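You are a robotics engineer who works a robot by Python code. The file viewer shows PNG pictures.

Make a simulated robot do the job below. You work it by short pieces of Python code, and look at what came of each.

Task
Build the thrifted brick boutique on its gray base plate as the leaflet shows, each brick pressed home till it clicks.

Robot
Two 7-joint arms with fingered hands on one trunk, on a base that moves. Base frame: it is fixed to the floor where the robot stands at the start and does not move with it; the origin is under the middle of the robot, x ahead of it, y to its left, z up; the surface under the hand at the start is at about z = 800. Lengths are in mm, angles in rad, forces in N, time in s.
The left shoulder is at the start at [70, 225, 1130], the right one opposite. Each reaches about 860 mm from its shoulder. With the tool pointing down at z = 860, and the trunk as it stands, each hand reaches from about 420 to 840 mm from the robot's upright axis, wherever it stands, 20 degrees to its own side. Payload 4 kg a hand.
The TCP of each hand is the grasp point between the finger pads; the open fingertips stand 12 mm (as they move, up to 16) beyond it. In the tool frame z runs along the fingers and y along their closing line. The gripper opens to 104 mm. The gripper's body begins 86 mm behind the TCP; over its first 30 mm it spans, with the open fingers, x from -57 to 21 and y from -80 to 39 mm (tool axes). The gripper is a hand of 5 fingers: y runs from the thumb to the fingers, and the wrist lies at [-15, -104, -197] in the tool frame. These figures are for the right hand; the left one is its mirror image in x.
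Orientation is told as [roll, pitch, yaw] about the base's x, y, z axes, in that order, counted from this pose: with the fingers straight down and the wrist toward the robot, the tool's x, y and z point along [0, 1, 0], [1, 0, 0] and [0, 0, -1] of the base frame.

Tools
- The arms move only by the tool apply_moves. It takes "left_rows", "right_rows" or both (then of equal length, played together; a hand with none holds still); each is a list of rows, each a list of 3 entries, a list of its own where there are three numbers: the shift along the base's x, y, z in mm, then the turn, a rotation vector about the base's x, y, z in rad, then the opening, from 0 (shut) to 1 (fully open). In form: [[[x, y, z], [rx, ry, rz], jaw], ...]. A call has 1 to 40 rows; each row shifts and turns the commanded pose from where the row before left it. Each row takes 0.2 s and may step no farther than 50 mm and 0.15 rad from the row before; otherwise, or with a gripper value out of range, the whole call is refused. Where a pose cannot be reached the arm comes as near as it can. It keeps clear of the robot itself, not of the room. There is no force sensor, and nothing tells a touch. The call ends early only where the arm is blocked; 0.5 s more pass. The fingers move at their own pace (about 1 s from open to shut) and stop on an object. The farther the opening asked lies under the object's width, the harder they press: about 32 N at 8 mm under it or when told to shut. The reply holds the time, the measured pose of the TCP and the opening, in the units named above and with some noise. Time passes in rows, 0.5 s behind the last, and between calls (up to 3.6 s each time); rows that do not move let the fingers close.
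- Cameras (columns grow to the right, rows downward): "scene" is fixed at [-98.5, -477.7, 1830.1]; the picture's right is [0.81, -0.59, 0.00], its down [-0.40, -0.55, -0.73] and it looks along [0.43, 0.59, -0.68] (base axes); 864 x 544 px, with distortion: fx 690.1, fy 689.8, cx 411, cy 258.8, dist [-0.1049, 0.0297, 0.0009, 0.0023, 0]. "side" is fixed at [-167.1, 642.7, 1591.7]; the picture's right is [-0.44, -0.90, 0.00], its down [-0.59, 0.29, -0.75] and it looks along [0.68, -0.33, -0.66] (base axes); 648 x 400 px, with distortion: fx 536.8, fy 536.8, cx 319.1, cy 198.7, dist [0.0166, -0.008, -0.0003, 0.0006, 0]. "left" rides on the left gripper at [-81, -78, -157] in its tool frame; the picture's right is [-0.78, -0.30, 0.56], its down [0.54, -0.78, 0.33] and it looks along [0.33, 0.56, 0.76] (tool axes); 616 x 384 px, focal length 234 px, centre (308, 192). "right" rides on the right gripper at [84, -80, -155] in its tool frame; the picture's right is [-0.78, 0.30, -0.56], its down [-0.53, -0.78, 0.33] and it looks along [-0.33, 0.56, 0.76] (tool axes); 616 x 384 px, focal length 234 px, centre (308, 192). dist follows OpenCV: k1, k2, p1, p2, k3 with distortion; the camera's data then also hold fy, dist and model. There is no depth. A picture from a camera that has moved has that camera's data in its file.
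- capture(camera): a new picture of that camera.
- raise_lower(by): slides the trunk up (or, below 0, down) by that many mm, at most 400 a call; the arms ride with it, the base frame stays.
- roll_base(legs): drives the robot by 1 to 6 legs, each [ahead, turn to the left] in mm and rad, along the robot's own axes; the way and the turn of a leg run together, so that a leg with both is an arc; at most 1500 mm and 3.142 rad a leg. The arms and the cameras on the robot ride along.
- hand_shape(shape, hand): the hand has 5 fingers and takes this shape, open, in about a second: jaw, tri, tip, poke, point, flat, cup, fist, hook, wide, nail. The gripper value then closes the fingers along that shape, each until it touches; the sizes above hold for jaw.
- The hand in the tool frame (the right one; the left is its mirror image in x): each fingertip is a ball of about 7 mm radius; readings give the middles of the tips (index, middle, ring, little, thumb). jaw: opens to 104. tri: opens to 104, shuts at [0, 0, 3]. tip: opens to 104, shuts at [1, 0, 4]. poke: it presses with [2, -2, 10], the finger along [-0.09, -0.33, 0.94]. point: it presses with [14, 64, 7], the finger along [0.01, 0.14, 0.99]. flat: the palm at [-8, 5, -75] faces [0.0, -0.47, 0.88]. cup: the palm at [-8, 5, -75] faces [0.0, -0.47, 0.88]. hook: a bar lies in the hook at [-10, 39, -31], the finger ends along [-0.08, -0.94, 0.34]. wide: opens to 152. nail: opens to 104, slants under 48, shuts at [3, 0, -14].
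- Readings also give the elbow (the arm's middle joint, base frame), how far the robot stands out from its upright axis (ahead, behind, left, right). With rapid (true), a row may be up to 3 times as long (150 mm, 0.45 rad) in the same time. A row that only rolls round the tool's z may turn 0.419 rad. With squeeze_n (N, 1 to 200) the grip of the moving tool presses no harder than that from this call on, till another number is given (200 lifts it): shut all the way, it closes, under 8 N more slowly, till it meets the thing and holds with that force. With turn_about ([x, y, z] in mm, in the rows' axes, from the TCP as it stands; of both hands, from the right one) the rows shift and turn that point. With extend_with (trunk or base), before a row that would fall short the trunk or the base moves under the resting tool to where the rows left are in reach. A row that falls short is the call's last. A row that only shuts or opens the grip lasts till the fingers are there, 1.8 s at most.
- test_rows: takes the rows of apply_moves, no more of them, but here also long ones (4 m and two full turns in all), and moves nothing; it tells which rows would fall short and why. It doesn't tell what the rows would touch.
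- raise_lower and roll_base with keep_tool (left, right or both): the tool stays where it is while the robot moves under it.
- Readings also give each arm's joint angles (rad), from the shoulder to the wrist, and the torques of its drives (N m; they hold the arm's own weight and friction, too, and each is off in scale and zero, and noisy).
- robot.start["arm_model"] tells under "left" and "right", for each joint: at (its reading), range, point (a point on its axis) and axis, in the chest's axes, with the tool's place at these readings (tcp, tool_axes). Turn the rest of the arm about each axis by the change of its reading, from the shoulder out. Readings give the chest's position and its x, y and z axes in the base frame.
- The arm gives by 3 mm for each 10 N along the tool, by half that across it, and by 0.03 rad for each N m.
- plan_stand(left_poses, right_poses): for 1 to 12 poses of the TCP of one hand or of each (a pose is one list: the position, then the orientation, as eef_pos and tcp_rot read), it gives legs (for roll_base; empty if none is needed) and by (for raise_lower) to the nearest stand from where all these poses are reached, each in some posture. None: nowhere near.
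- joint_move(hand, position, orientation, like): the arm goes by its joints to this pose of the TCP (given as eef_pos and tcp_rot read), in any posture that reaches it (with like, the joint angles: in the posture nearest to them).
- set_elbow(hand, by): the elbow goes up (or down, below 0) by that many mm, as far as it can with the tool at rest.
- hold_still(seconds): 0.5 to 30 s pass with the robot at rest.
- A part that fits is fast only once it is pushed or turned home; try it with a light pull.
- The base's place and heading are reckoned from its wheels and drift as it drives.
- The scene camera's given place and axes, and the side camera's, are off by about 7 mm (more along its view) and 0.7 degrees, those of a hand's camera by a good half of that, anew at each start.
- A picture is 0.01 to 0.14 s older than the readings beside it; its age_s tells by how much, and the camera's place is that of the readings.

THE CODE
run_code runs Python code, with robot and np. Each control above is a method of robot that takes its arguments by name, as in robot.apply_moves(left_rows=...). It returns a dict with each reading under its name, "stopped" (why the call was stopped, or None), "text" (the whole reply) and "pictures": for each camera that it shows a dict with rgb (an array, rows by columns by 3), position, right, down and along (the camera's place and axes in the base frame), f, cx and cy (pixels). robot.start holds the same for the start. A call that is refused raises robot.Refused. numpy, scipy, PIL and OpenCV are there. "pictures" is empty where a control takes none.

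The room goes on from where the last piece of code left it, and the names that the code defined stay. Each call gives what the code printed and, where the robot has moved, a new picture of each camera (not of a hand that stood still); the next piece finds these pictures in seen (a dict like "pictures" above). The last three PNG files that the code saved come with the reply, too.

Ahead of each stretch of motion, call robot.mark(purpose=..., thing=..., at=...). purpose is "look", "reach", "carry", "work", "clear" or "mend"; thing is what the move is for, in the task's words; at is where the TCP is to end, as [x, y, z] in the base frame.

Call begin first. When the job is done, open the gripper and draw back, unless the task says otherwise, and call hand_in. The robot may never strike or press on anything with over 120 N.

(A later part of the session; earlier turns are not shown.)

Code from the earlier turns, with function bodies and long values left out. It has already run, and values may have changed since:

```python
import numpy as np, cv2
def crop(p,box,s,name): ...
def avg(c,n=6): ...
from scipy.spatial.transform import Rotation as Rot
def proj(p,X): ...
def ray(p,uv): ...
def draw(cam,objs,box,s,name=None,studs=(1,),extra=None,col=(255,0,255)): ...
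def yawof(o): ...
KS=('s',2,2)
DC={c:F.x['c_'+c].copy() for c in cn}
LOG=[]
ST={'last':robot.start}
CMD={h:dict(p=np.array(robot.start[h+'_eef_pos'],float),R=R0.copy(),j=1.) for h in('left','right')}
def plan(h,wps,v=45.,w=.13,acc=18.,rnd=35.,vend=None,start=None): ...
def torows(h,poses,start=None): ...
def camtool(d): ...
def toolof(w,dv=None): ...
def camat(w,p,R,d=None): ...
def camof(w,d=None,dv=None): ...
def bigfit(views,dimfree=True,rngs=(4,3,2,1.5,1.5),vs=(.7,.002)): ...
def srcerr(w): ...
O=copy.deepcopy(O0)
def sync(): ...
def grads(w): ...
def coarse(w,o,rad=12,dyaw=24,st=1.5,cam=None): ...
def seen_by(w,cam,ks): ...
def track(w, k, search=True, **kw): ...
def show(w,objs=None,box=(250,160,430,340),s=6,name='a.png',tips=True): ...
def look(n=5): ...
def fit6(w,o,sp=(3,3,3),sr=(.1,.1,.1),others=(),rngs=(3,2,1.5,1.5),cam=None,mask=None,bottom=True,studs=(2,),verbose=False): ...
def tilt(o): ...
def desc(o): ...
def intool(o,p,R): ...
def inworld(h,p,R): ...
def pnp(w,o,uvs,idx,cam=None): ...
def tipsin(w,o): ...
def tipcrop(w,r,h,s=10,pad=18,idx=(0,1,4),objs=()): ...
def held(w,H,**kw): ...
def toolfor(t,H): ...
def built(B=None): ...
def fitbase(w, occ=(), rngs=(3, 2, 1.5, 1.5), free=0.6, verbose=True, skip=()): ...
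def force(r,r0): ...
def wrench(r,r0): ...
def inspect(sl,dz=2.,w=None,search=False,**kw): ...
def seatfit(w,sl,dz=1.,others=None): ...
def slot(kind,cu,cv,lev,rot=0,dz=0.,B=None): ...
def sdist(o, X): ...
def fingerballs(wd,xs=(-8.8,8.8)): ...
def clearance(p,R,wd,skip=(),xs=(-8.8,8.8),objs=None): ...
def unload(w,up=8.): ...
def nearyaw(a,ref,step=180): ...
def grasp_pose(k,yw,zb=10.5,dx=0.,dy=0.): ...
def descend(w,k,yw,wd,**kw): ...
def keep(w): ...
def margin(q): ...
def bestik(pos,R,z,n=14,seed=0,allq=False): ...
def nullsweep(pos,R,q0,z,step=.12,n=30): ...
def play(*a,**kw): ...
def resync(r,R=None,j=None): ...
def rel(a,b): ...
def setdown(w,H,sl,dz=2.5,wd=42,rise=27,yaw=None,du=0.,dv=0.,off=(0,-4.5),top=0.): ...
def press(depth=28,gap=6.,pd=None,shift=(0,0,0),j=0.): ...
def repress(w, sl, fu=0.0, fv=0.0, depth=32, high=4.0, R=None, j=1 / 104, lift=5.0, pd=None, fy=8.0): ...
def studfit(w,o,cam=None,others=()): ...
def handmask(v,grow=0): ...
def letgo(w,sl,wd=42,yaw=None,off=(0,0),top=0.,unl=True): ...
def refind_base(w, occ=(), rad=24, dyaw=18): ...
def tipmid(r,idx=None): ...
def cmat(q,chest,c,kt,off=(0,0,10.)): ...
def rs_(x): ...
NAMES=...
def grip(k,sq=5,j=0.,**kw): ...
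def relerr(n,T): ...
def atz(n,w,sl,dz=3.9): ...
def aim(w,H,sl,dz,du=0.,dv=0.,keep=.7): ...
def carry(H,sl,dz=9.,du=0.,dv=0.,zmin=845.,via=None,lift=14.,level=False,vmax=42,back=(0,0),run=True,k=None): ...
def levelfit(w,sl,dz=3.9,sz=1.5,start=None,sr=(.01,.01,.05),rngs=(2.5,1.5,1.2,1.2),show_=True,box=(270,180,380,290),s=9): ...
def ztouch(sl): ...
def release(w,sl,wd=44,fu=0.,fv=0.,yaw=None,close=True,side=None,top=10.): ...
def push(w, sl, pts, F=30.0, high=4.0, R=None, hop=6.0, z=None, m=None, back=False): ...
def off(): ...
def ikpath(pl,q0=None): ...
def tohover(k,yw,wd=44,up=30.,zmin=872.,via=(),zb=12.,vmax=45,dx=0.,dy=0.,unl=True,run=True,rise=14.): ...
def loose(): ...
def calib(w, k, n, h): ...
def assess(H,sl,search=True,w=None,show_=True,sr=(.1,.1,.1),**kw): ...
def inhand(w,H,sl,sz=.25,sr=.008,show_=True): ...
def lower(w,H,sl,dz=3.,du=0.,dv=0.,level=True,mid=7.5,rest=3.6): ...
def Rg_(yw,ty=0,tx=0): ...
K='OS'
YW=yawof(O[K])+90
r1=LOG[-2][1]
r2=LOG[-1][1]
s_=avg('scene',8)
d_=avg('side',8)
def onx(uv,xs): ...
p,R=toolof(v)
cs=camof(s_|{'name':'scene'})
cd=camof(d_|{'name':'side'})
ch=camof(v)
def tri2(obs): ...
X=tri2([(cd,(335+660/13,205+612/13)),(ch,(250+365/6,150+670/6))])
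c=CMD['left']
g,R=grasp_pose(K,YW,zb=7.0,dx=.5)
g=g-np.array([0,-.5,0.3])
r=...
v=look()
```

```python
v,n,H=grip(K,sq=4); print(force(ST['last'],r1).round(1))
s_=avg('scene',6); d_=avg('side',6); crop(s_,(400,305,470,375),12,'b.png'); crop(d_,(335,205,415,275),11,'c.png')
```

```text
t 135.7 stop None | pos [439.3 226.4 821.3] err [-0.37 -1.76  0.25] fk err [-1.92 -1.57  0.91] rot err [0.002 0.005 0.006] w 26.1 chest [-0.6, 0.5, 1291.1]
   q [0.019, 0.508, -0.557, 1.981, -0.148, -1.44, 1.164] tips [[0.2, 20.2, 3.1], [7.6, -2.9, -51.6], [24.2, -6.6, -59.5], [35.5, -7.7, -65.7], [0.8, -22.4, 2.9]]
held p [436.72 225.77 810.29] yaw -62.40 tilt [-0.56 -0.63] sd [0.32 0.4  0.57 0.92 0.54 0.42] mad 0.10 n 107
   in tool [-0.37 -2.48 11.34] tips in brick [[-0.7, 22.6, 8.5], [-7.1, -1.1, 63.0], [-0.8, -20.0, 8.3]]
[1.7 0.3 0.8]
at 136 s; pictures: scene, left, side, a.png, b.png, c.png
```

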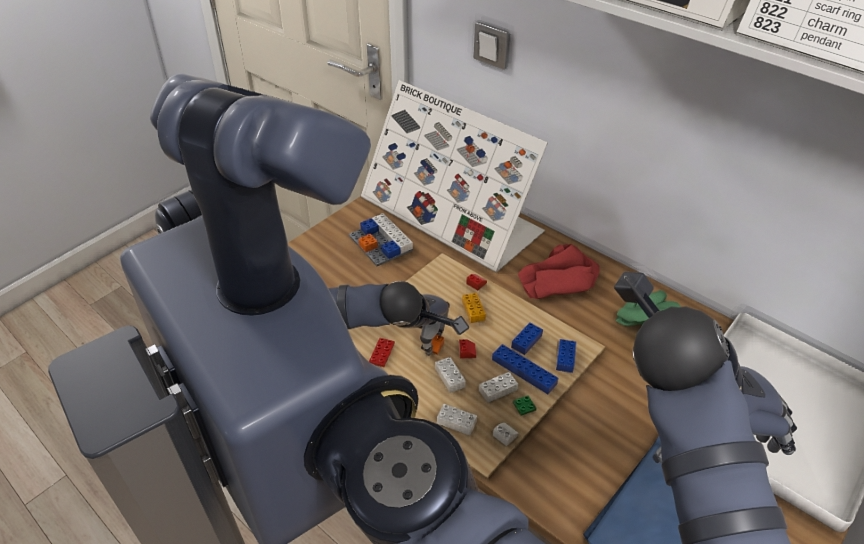

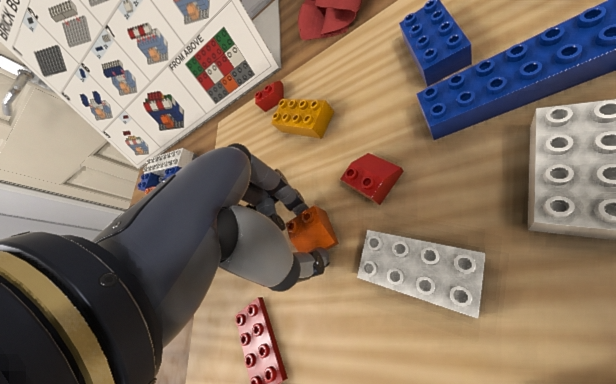

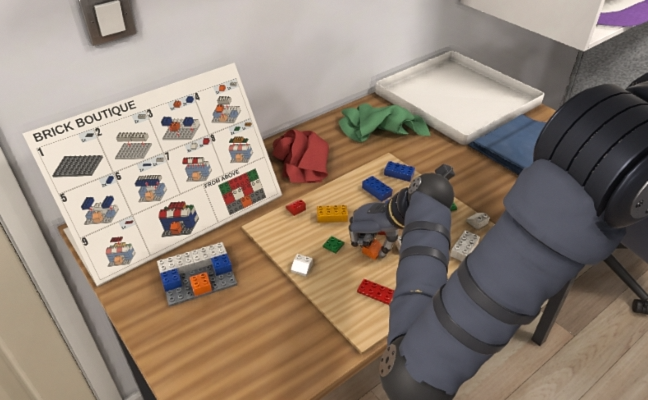

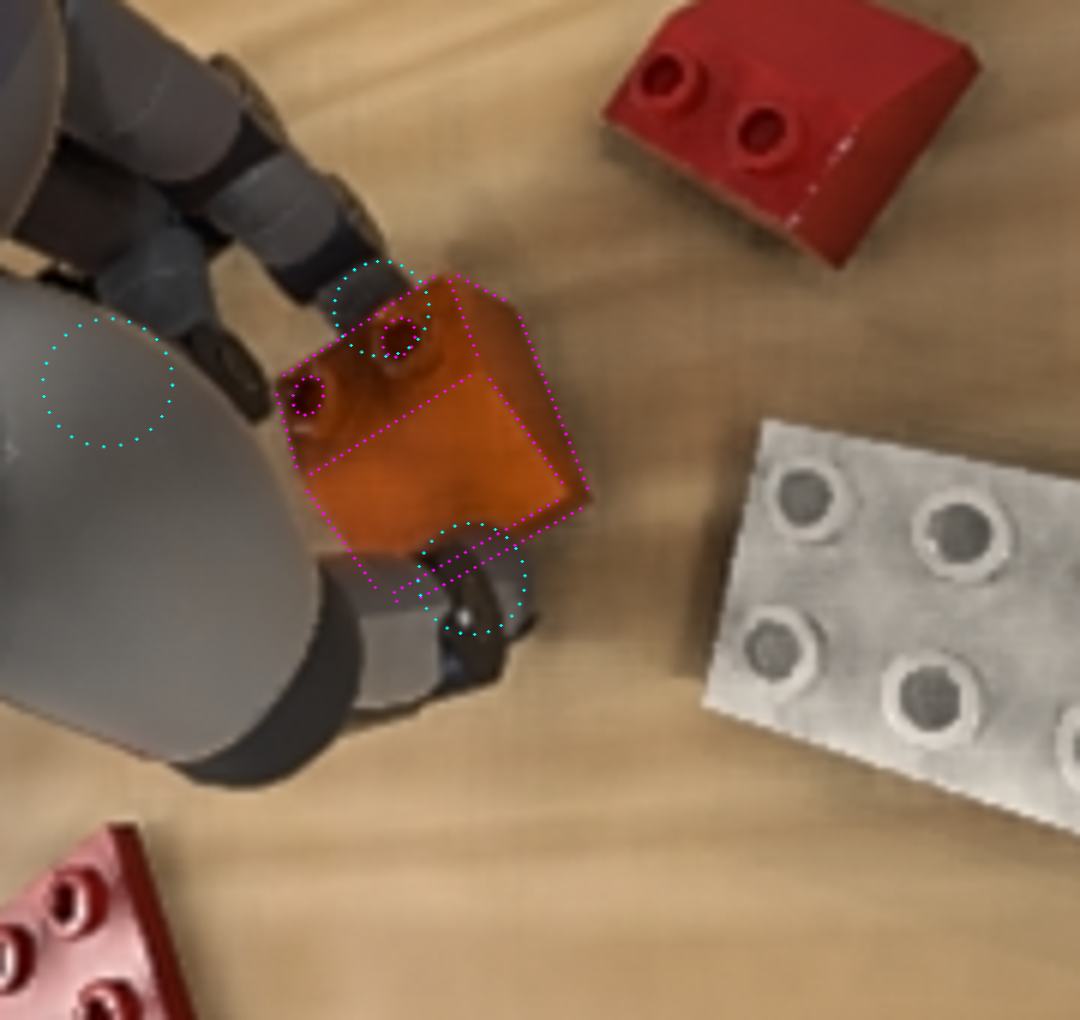

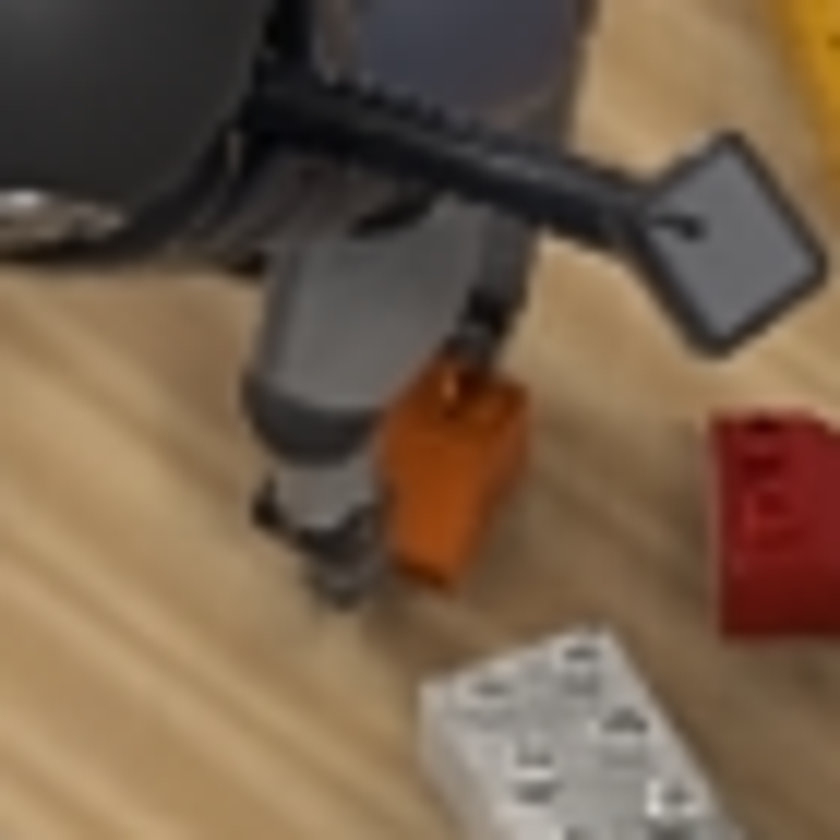

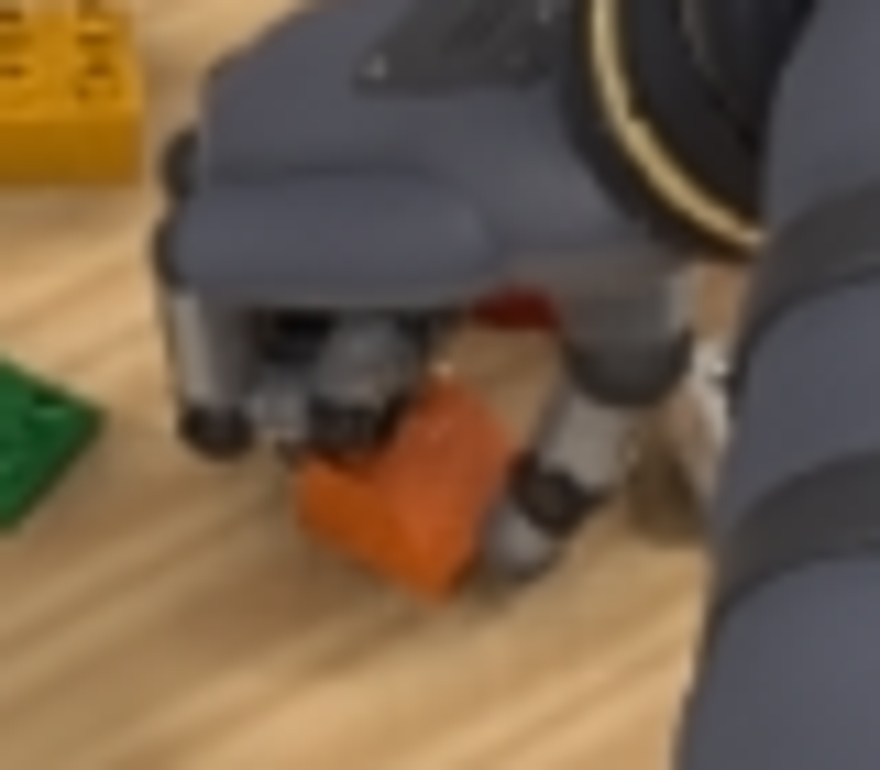

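```python
H=calib(v,K,n,H); HT=H
SL=(KS,0,-2,1)
robot.mark(purpose='carry',thing=NAMES[K],at=[float(a) for a in slot(*SL)['p']+[0,0,11]])
c=CMD['left']; r=play(plan('left',[(c['p']+[0,0,10],None,None)],v=5,acc=3,vend=3))
v=look(); v['dv']=np.r_[0,.6,0,.002,-.003,0]; n,h=held(v,HT); show(v,[n],box=(240,160,400,320),s=6)
```

```text
n 1983 mad 0.201
OS moved [0.13 0.23] -0.04 now [436.84 226.   810.35] -62.44 dv [-0.081  1.046  0.047  0.002 -0.003  0.001]
  mads {'Y': 0.16, 'W3': 0.25, 'W4': 0.34, 'B24a': 0.18, 'B28': 0.18, 'RP': 0.14, 'RS1': 0.22, 'RS2': 0.23, 'OS': 0.12}
in tool [-0.2  -2.35 11.37] bias [0.15 0.11 0.  ]
t 136.8 stop None | pos [439.3 225.7 831.4] err [-0.37 -2.46  0.35] fk err [-1.79 -0.91  1.09] rot err [0.002 0.005 0.006] w 22.4 chest [-0.4, 0.6, 1291.0]
   q [0.024, 0.511, -0.548, 2.009, -0.138, -1.47, 1.154] tips [[0.0, 16.5, 3.8], [8.1, -3.4, -54.2], [25.0, -6.1, -62.0], [37.5, -5.6, -68.3], [-1.5, -19.3, 2.7]]
held p [431.62 220.64 819.51] yaw -56.01 tilt [-1.62 -2.48] sd [0.35 0.56 0.75 1.16 0.61 0.47] mad 0.29 n 116
   in tool [-2.55 -9.28 12.07] tips in brick [[0.4, 25.7, 9.0], [-7.0, 5.0, 66.8], [-1.6, -10.1, 9.2]]
at 137 s; pictures: scene, left, side, a.png
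```

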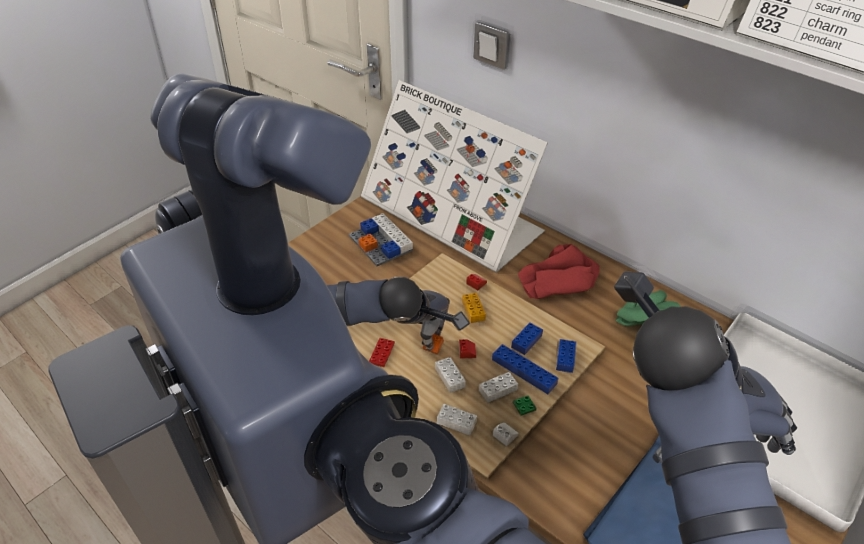

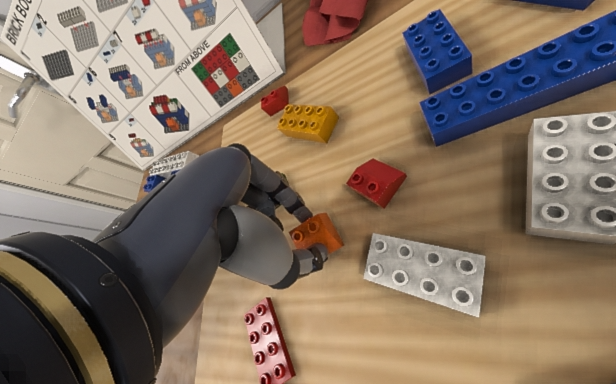

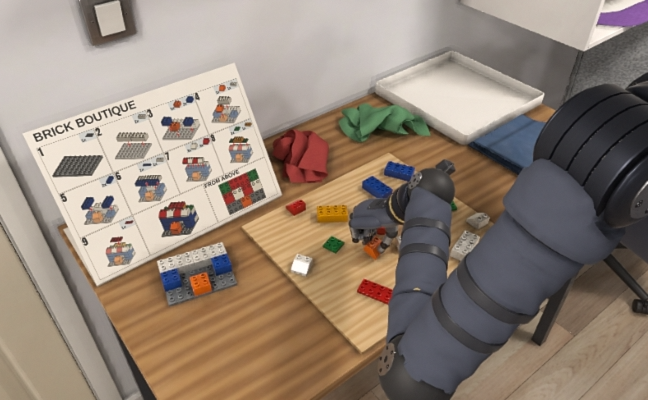

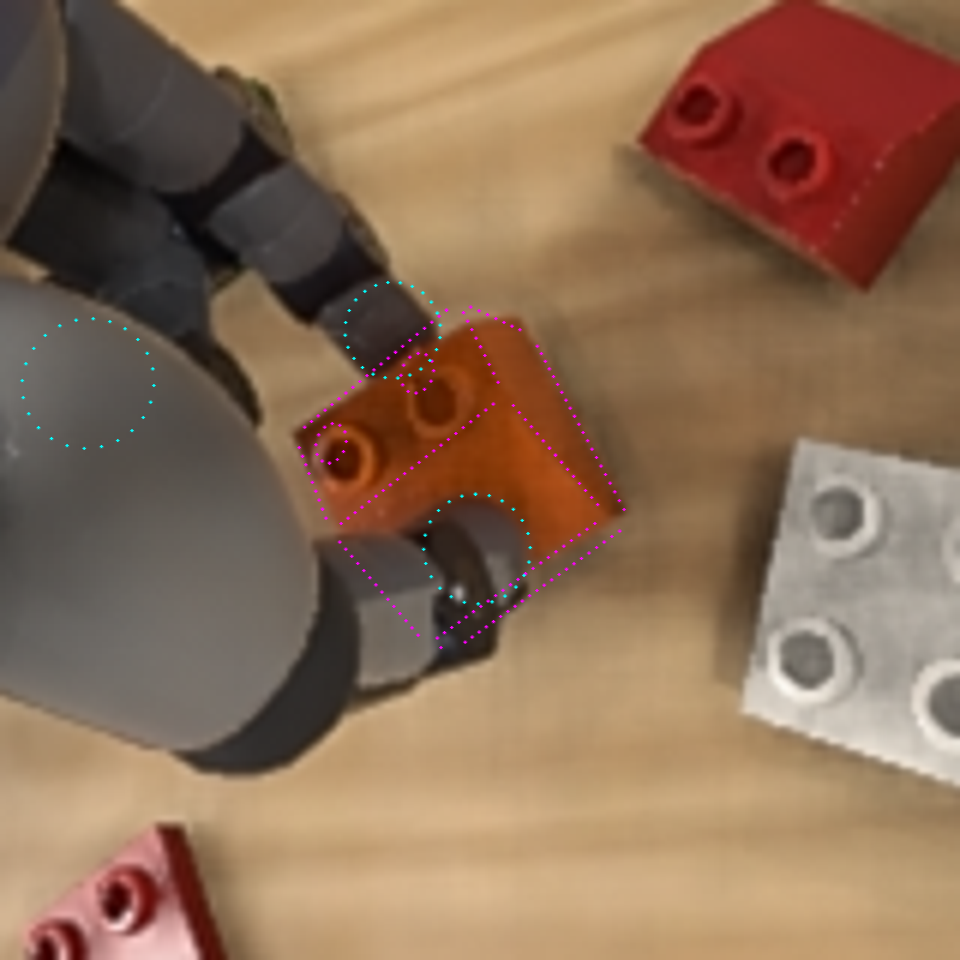

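```python
def multifit(w,o0,tilts=(0,10,20,30),dzs=(0,3,6,9),ax=0,others=(),rad=9):
    out=[]
    for t in tilts:
        for dz in dzs:
            o=dict(o0,R=o0['R']@Rot.from_rotvec(np.eye(3)[ax]*np.radians(t)).as_matrix(),p=o0['p']+[0,0,dz]); o=coarse(w,o,rad=rad,dyaw=6)
            n=fit6(w,o,sp=(3,3,3),sr=(.15,.15,.1),others=others); out.append((n['mad'],n))
    out.sort(key=lambda a:a[0])
    for m,n in out[:4]: print(desc(n))
    return out[0][1]
v=look(); v['dv']=np.r_[0,.6,0,.002,-.003,0]
n=multifit(v,O[K]); print(tipsin(v,n)); show(v,[n],box=(240,160,400,320),s=6)
s_=avg('scene',6); d_=avg('side',6); s_['name']='scene'; d_['name']='side'; draw(camof(s_),[n],(400,305,470,375),12,'b.png'); draw(camof(d_),[n],(335,205,415,275),11,'c.png');
```

```text
p [436.18 225.71 814.93] yaw -62.63 tilt [21.04 -0.16] sd [0.33 0.25 0.67 0.87 0.53 0.46] mad 0.07 n 107
p [436.22 225.88 814.66] yaw -62.60 tilt [20.99 -0.17] sd [0.32 0.25 0.68 0.87 0.53 0.45] mad 0.07 n 107
p [436.27 226.01 814.45] yaw -62.61 tilt [20.97 -0.17] sd [0.33 0.25 0.67 0.87 0.53 0.46] mad 0.08 n 107
p [436.16 225.93 814.48] yaw -62.44 tilt [20.54 -0.22] sd [0.32 0.25 0.68 0.9  0.53 0.47] mad 0.08 n 107
[[-0.5, 22.7, 5.0], [-7.9, 24.9, 66.4], [1.6, -10.3, 18.9]]
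at 137 s; pictures: a.png, b.png, c.png
```

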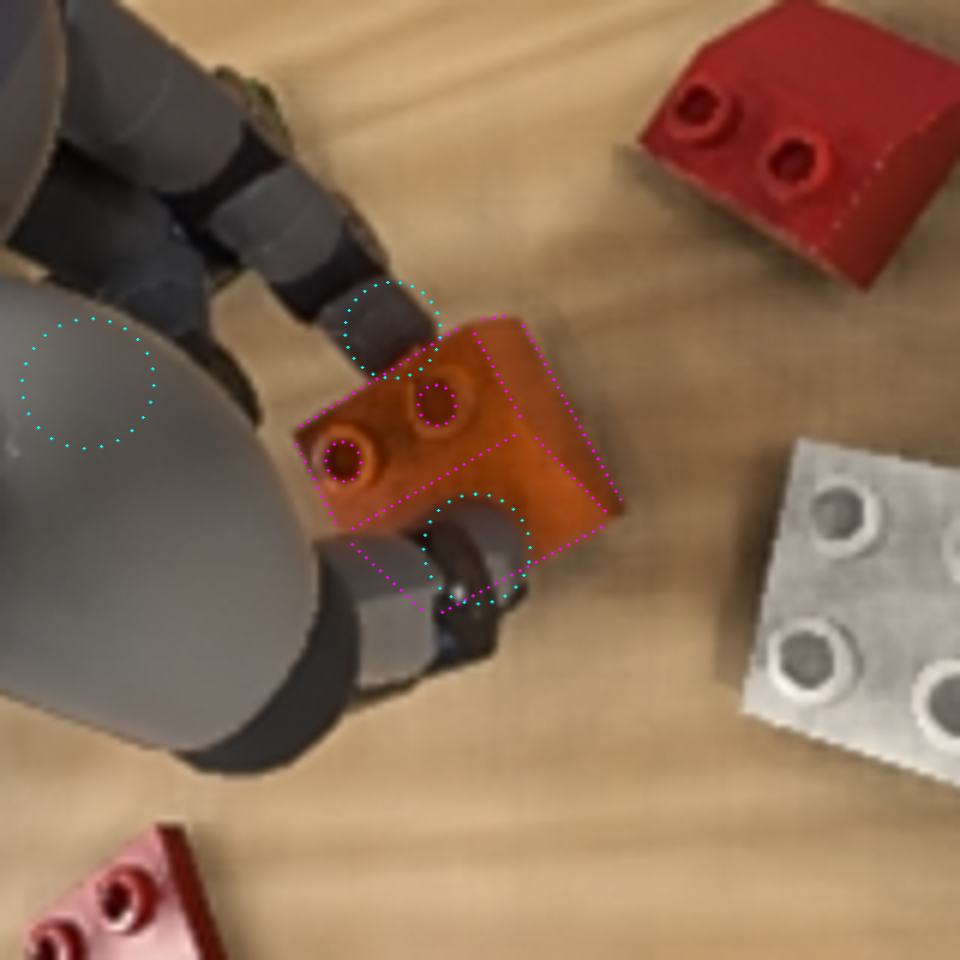

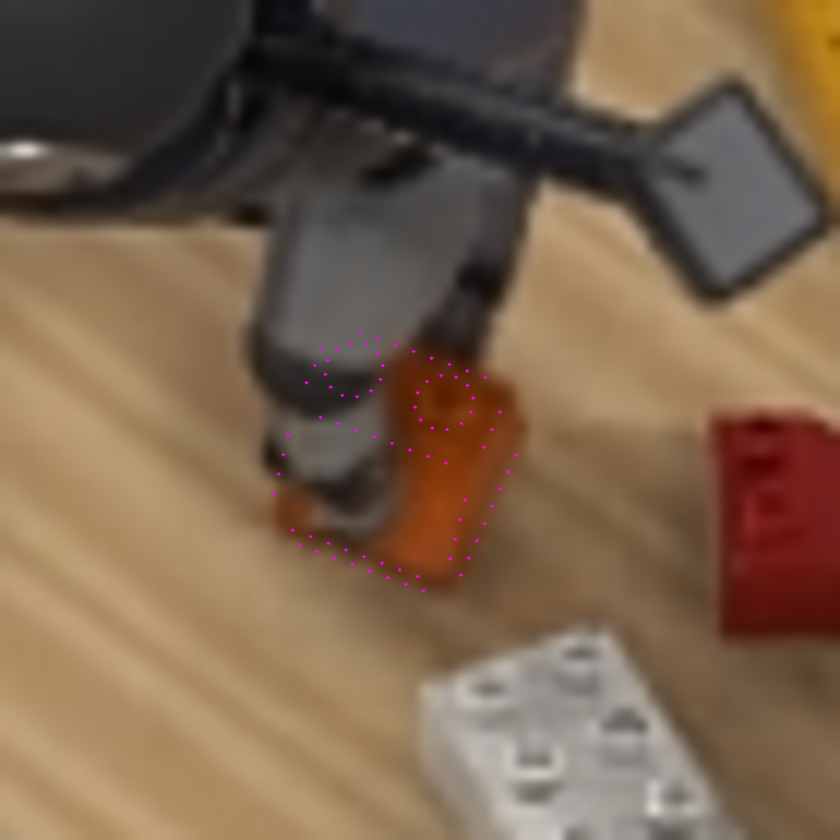

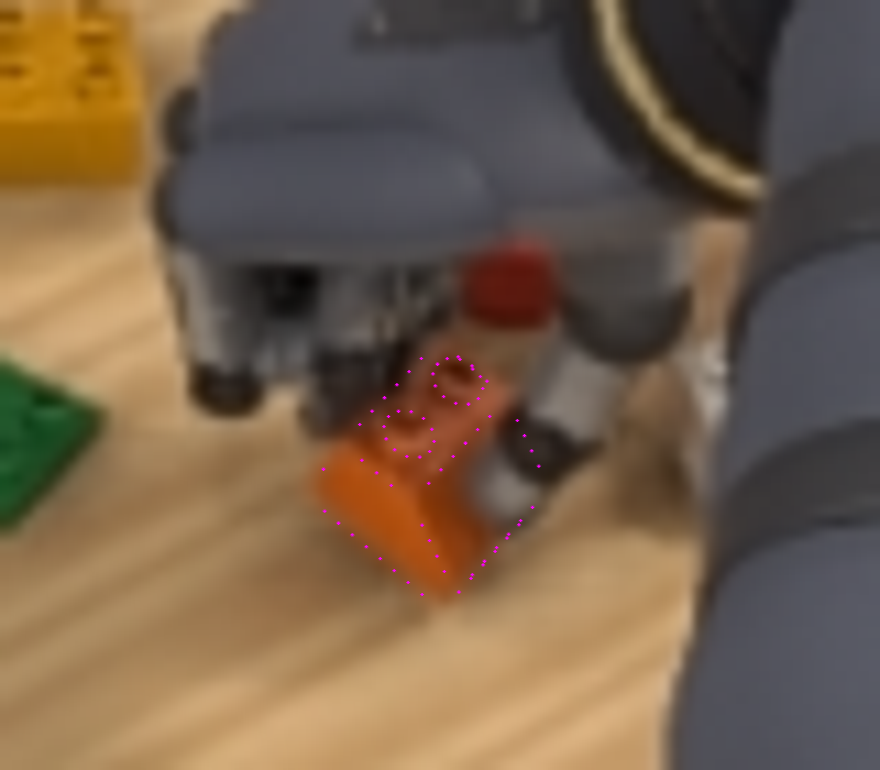

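```python
n0=n; h0=intool(n,*toolof(v))
c=CMD['left']; r=play(plan('left',[(c['p']+[0,0,6],None,None)],v=3,acc=3,vend=3))
v=look(); v['dv']=np.r_[0,.6,0,.002,-.003,0]
n=multifit(v,n0,tilts=(0,6,12),dzs=(0,3,6),rad=6); print(tipsin(v,n),intool(n,*toolof(v))['p'],h0['p'],'front edge z',(n['p']+n['R']@[0,-15.9,0])[2]); show(v,[n],box=(240,160,400,320),s=6)
```

```text
t 137.8 stop None | pos [439.  227.9 839. ] err [-0.67 -0.26  1.95] fk err [-0.48 -0.6   2.46] rot err [0.    0.004 0.006] w 21.9 chest [-0.4, 0.6, 1291.0]
   q [0.03, 0.513, -0.543, 2.026, -0.133, -1.487, 1.147] tips [[-1.4, 13.3, 3.2], [8.1, -3.4, -54.2], [25.0, -6.1, -62.0], [37.5, -5.6, -68.3], [-0.9, -16.6, 1.4]]
p [437.3  225.94 815.88] yaw -62.13 tilt [23.4   0.08] sd [0.38 0.31 0.92 0.76 0.66 0.42] mad 0.07 n 95
p [437.3  225.96 815.81] yaw -62.11 tilt [23.31  0.05] sd [0.38 0.23 0.94 0.76 0.67 0.42] mad 0.07 n 95
p [437.27 225.93 815.85] yaw -62.05 tilt [23.22  0.05] sd [0.35 0.16 0.96 0.78 0.66 0.41] mad 0.07 n 95
p [437.24 225.76 816.27] yaw -62.13 tilt [23.56  0.18] sd [0.38 0.23 0.94 0.75 0.66 0.41] mad 0.08 n 95
[[0.5, 22.4, 11.7], [-8.9, 29.7, 71.0], [0.2, -4.3, 25.2]] [-0.774 -2.669 22.815] [-0.265 -2.855 16.654] front edge z 809.5601548732709
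at 138 s; pictures: scene, left, side, a.png
```

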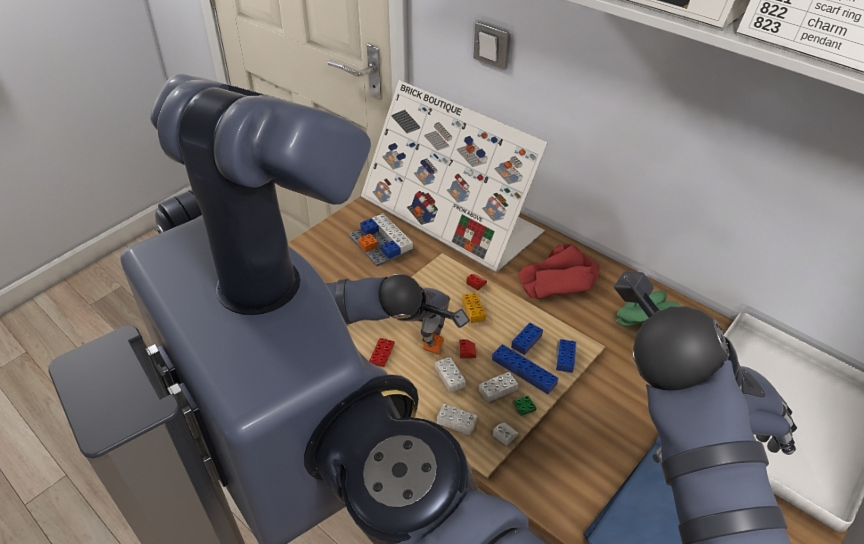

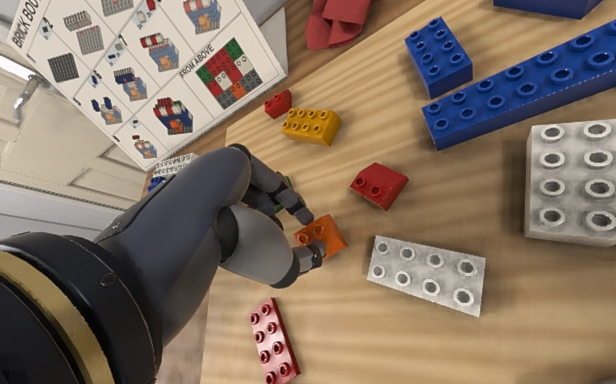

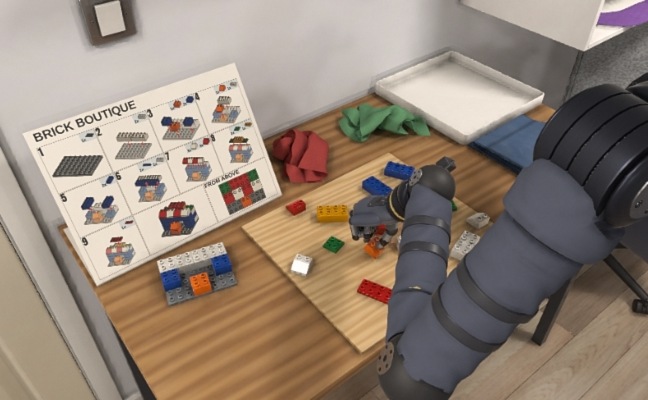

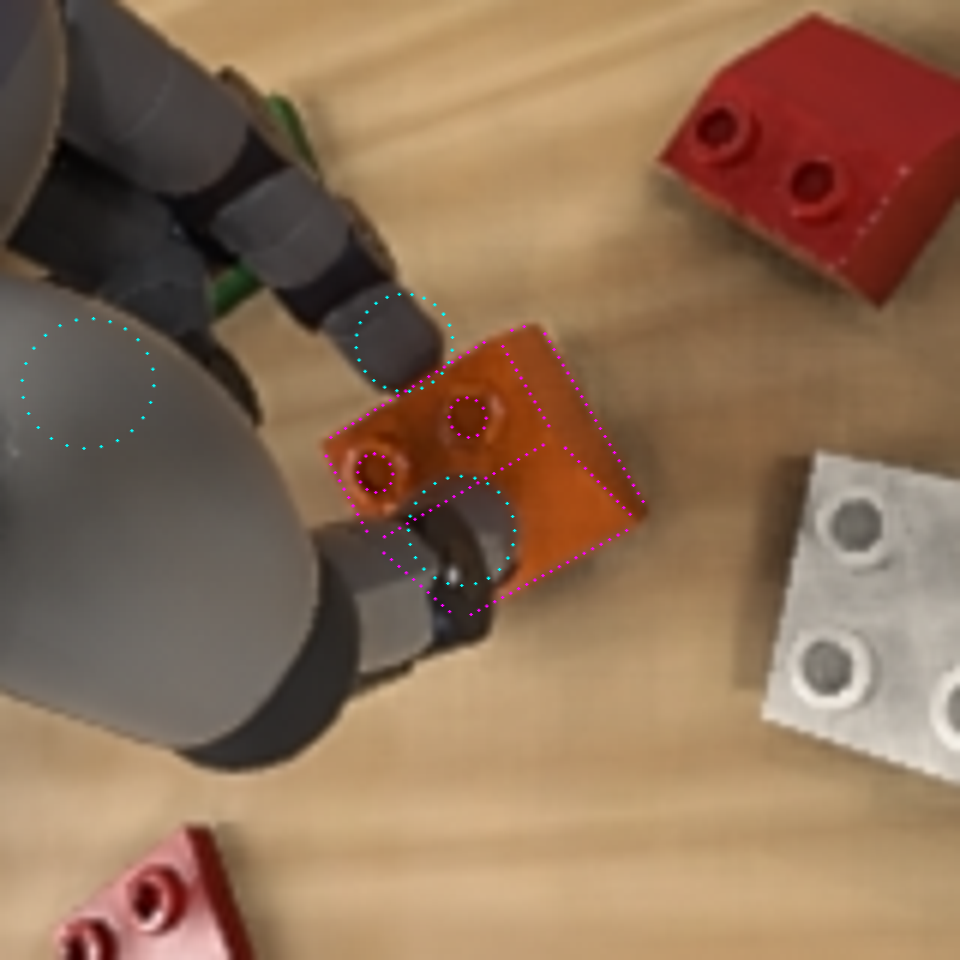

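```python
O[K]['on']='board'
def gpose(k,yw,ty=0.,zb=11.,dv=0.,du=0.):
    o=O[k]; R=Rg_(yw,ty); t=o['p']+o['R']@[du,dv,zb]; return t-R@[0,0,3.7],R
c=CMD['left']; yw=yawof(O[K])
for ty in (15,20,25):
    g,R=gpose(K,yw,ty,10.5,1.)
    pl=plan('left',[(np.r_[c['p'][:2],852],None,None),(g+[0,0,30],R,None),(g,None,None)],v=20,acc=10,w=.14)
    Hh=intool(O[K],g,R); T=slot(*SL,dz=3); g2,R2=toolfor(T,Hh)
    pl2=plan('left',[(g+[0,0,50],None,None),(g2+[0,0,25],R2,None),(g2,None,None)],v=45,acc=20,start=dict(p=g,R=R,j=0))
    print(ty,len(pl),ikpath(pl),len(pl2),ikpath(pl+pl2)); print(robot.test_rows(left_rows=torows('left',(pl+pl2)[:40]))['text'][:300])
```

```text
15 16 (True, np.float64(0.42), array([ 0.4 ,  1.05, -1.05,  1.91,  0.81, -0.56, -0.31])) 12 (False, np.float64(0.09), array([ 0.96,  0.8 , -1.01,  0.13,  2.02, -1.54, -2.6 ]))
every row is in reach
left fingertips at the last pose, as now bent (base frame): [[500.0, 539.0, 841.0], [495.0, 556.0, 900.0], [509.0, 558.0, 911.0], [519.0, 558.0, 920.0], [501.0, 569.0, 842.0]]
20 16 (True, np.float64(0.41), array([ 0.36,  1.06, -1.05,  1.95,  0.59, -0.54, -0.17])) 12 (True, np.float64(0.36), array([ 0.85,  0.93, -1.05,  0.4 ,  2.2 , -1.43, -2.57]))
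every row is in reach
left fingertips at the last pose, as now bent (base frame): [[499.0, 539.0, 841.0], [489.0, 557.0, 899.0], [503.0, 558.0, 911.0], [512.0, 559.0, 921.0], [501.0, 569.0, 842.0]]
25 16 (True, np.float64(0.4), array([ 0.32,  1.05, -1.05,  1.98,  0.37, -0.54, -0.05])) 12 (True, np.float64(0.37), array([ 0.8 ,  1.01, -1.14,  0.53,  2.37, -1.32, -2.63]))
every row is in reach
left fingertips at the last pose, as now bent (base frame): [[499.0, 540.0, 841.0], [484.0, 558.0, 898.0], [497.0, 559.0, 911.0], [505.0, 560.0, 922.0], [501.0, 570.0, 842.0]]
at 138 s; pictures: scene, side
```

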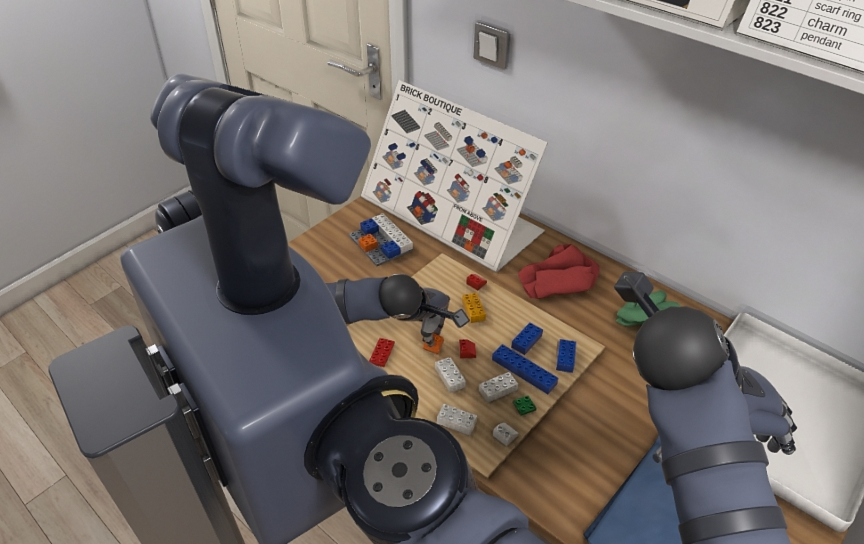

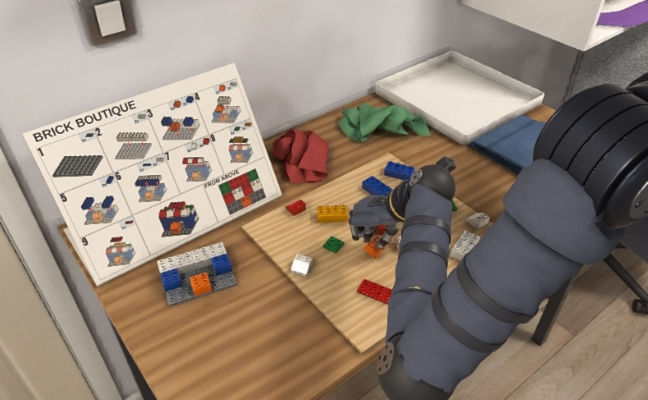

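```python
robot.mark(purpose='mend',thing=NAMES[K],at=[438.,226.,825.])
c=CMD['left']; p1=c['p']+[0,0,-10]; g,R=gpose(K,yw,24,10.5,1.); print(clearance(g,R,42,skip=(K,),xs=(0,)))
ps=plan('left',[(p1,None,None)],v=6,acc=5,vend=4)+[(p1,c['R'],42/104)]
ps+=plan('left',[(np.r_[p1[:2],853],None,None),(g+[0,0,31],R,None)],v=20,acc=10,w=.145,rnd=10,vend=8,start=dict(p=p1,R=c['R'],j=42/104))
r=play(ps)
v=look(); track(v,K,rad=9,dyaw=15); show(v,loose(),box=(220,130,420,330),s=5)
```

```text
{'RS1': 6.9}
t 142.8 stop None | pos [435.9 223.1 855.5] err [-0.49 -2.66  0.27] fk err [-1.41 -1.42  1.44] rot err [ 0.001 -0.009  0.002] w 42.6 chest [-0.5, 0.7, 1290.9]
   q [0.335, 1.094, -1.009, 2.065, 0.459, -0.607, -0.073] tips [[0.1, 27.9, 4.2], [7.8, -3.6, -46.8], [24.2, -7.1, -55.0], [36.2, -8.1, -61.7], [-0.6, -29.1, 2.7]]
n 1644 mad 0.165
OS moved [-0.87 -1.26] 1.35 now [435.97 224.74 810.35] -61.09 dv [ 0.001 -0.509  0.054  0.     0.     0.001]
  mads {'Y': 0.19, 'W3': 0.15, 'W4': 0.23, 'W5': 0.15, 'B24a': 0.22, 'B24b': 0.21, 'B28': 0.19, 'G1': 0.16, 'G2': 0.18, 'RP': 0.21, 'RS1': 0.12, 'RS2': 0.27, 'WS1': 0.32, 'WS2': 0.14, 'OS': 0.07}
at 143 s; pictures: scene, left, side, a.png
```

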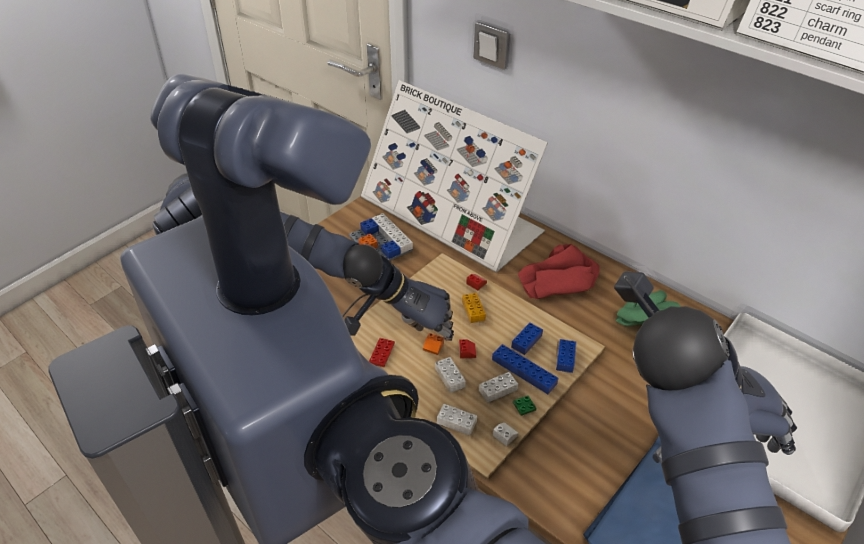

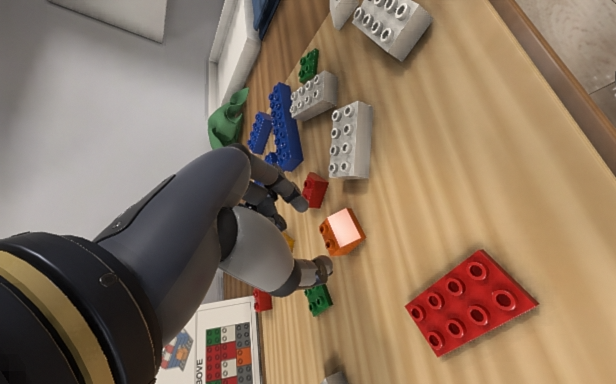

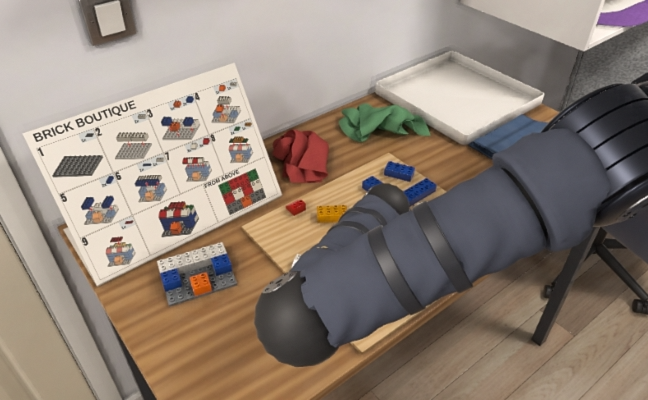

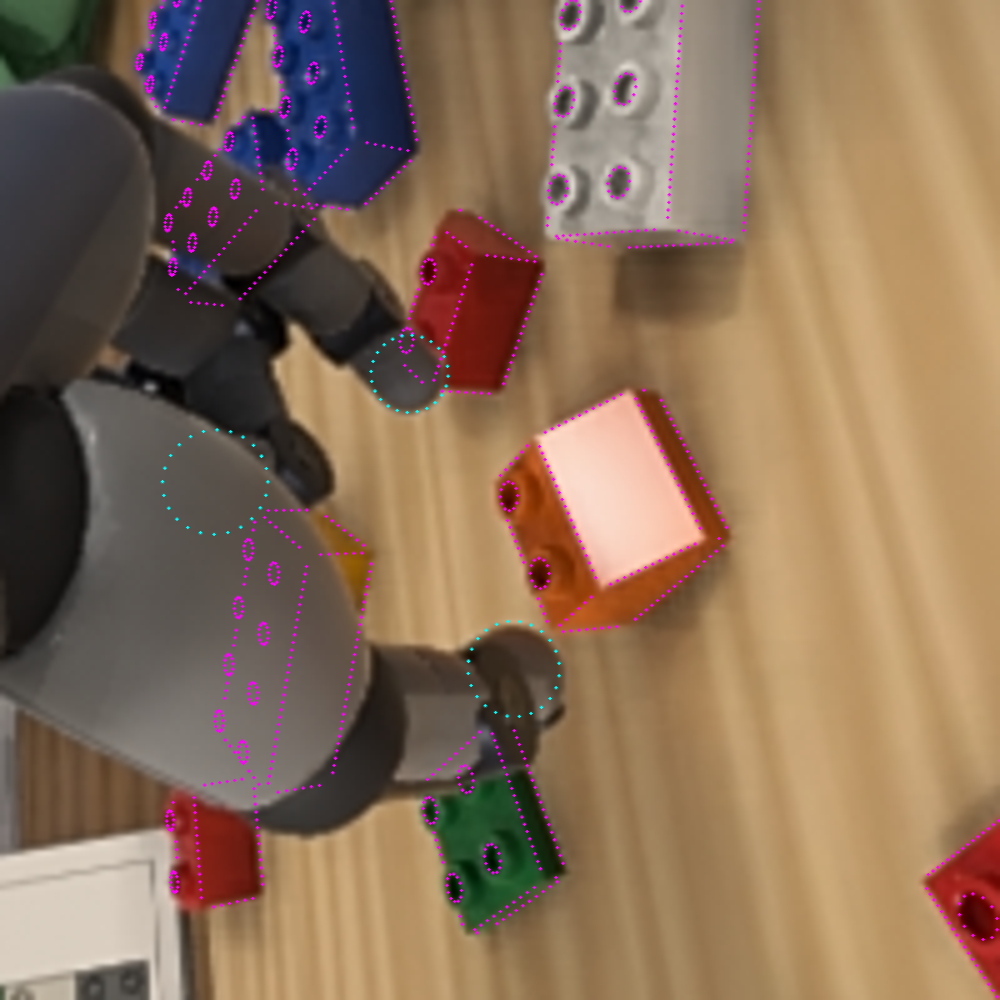

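```python
def descend2(w,k,yw,ty,wd,zb,dv=0.,du=0.):
    g,R=gpose(k,yw,ty,zb,dv,du); print('clear',clearance(g,R,wd,skip=(k,),xs=(0,) if w['read']['left_shape']=='tip' else(-8.8,8.8)))
    p,Rm=toolof(w); g=g-(p-w['cmd']['p'])*.7
    return play(plan('left',[(np.r_[g[:2],max(g[2]+20,min(CMD['left']['p'][2]-6,g[2]+28))],R,wd/104),(g,None,wd/104)],v=22,acc=9,rnd=6,vend=3))
robot.mark(purpose='reach',thing=NAMES[K],at=[436.,225.,824.])
r=descend2(v,K,yawof(O[K]),24,42,10.,2.)
v=look(); p0=O[K]['p'].copy(); track(v,K,rad=4.5,dyaw=9); tp=np.array(tipsin(v,O[K])); print(tp)
assert np.linalg.norm(O[K]['p']-p0)<1.5 and np.abs(tp[[0,2],1]-2).max()<2.5 and abs(tp[0,0]+tp[2,0])<5
v,n,H=grip(K)
```

```text
clear {'RS1': 6.0}
t 144.0 stop None | pos [436.5 226.  823.9] err [-0.86 -0.8   0.77] fk err [-1.07 -0.31  0.97] rot err [-0.001 -0.005 -0.004] w 42.6 chest [-0.4, 0.7, 1290.9]
   q [0.29, 1.04, -1.011, 1.976, 0.391, -0.557, -0.059] tips [[0.1, 27.9, 4.2], [7.8, -3.6, -46.8], [24.2, -7.1, -55.0], [36.2, -8.1, -61.7], [-0.6, -29.1, 2.7]]
n 1450 mad 0.169
OS moved [-0.06  0.03] 0.23 now [435.91 224.77 810.35] -60.86 dv [ 0.104 -0.826 -0.038  0.    -0.     0.001]
  mads {'W3': 0.16, 'W4': 0.19, 'W5': 0.1, 'B24b': 0.35, 'B28': 0.28, 'G1': 0.12, 'G2': 0.14, 'RP': 0.19, 'RS1': 0.15, 'RS2': 0.17, 'WS2': 0.11, 'OS': 0.12}
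[[ 27.6   2.1   9.4]
 [ -4.1 -11.6  59. ]
 [-29.4   1.2  10.3]]
t 145.3 stop None | pos [436.5 226.  823.9] err [-0.86 -0.8   0.77] fk err [-1.07 -0.31  0.97] rot err [-0.001 -0.005 -0.004] w 30.8 chest [-0.4, 0.7, 1290.9]
   q [0.29, 1.04, -1.011, 1.976, 0.391, -0.557, -0.059] tips [[0.0, 20.0, 4.0], [8.2, -4.2, -51.2], [23.5, -6.1, -58.7], [35.8, -7.5, -65.1], [0.7, -22.2, 3.2]]
held p [433.85 226.29 811.52] yaw -61.35 tilt [-1.02  0.59] sd [0.39 0.65 0.45 0.62 0.56 0.53] mad 0.06 n 115
   in tool [-6.27 -2.04 10.29] tips in brick [[21.9, 3.0, 8.7], [-3.0, -13.1, 61.8], [-20.3, 3.2, 9.1]]
at 145 s; pictures: scene, left, side, a.png
```

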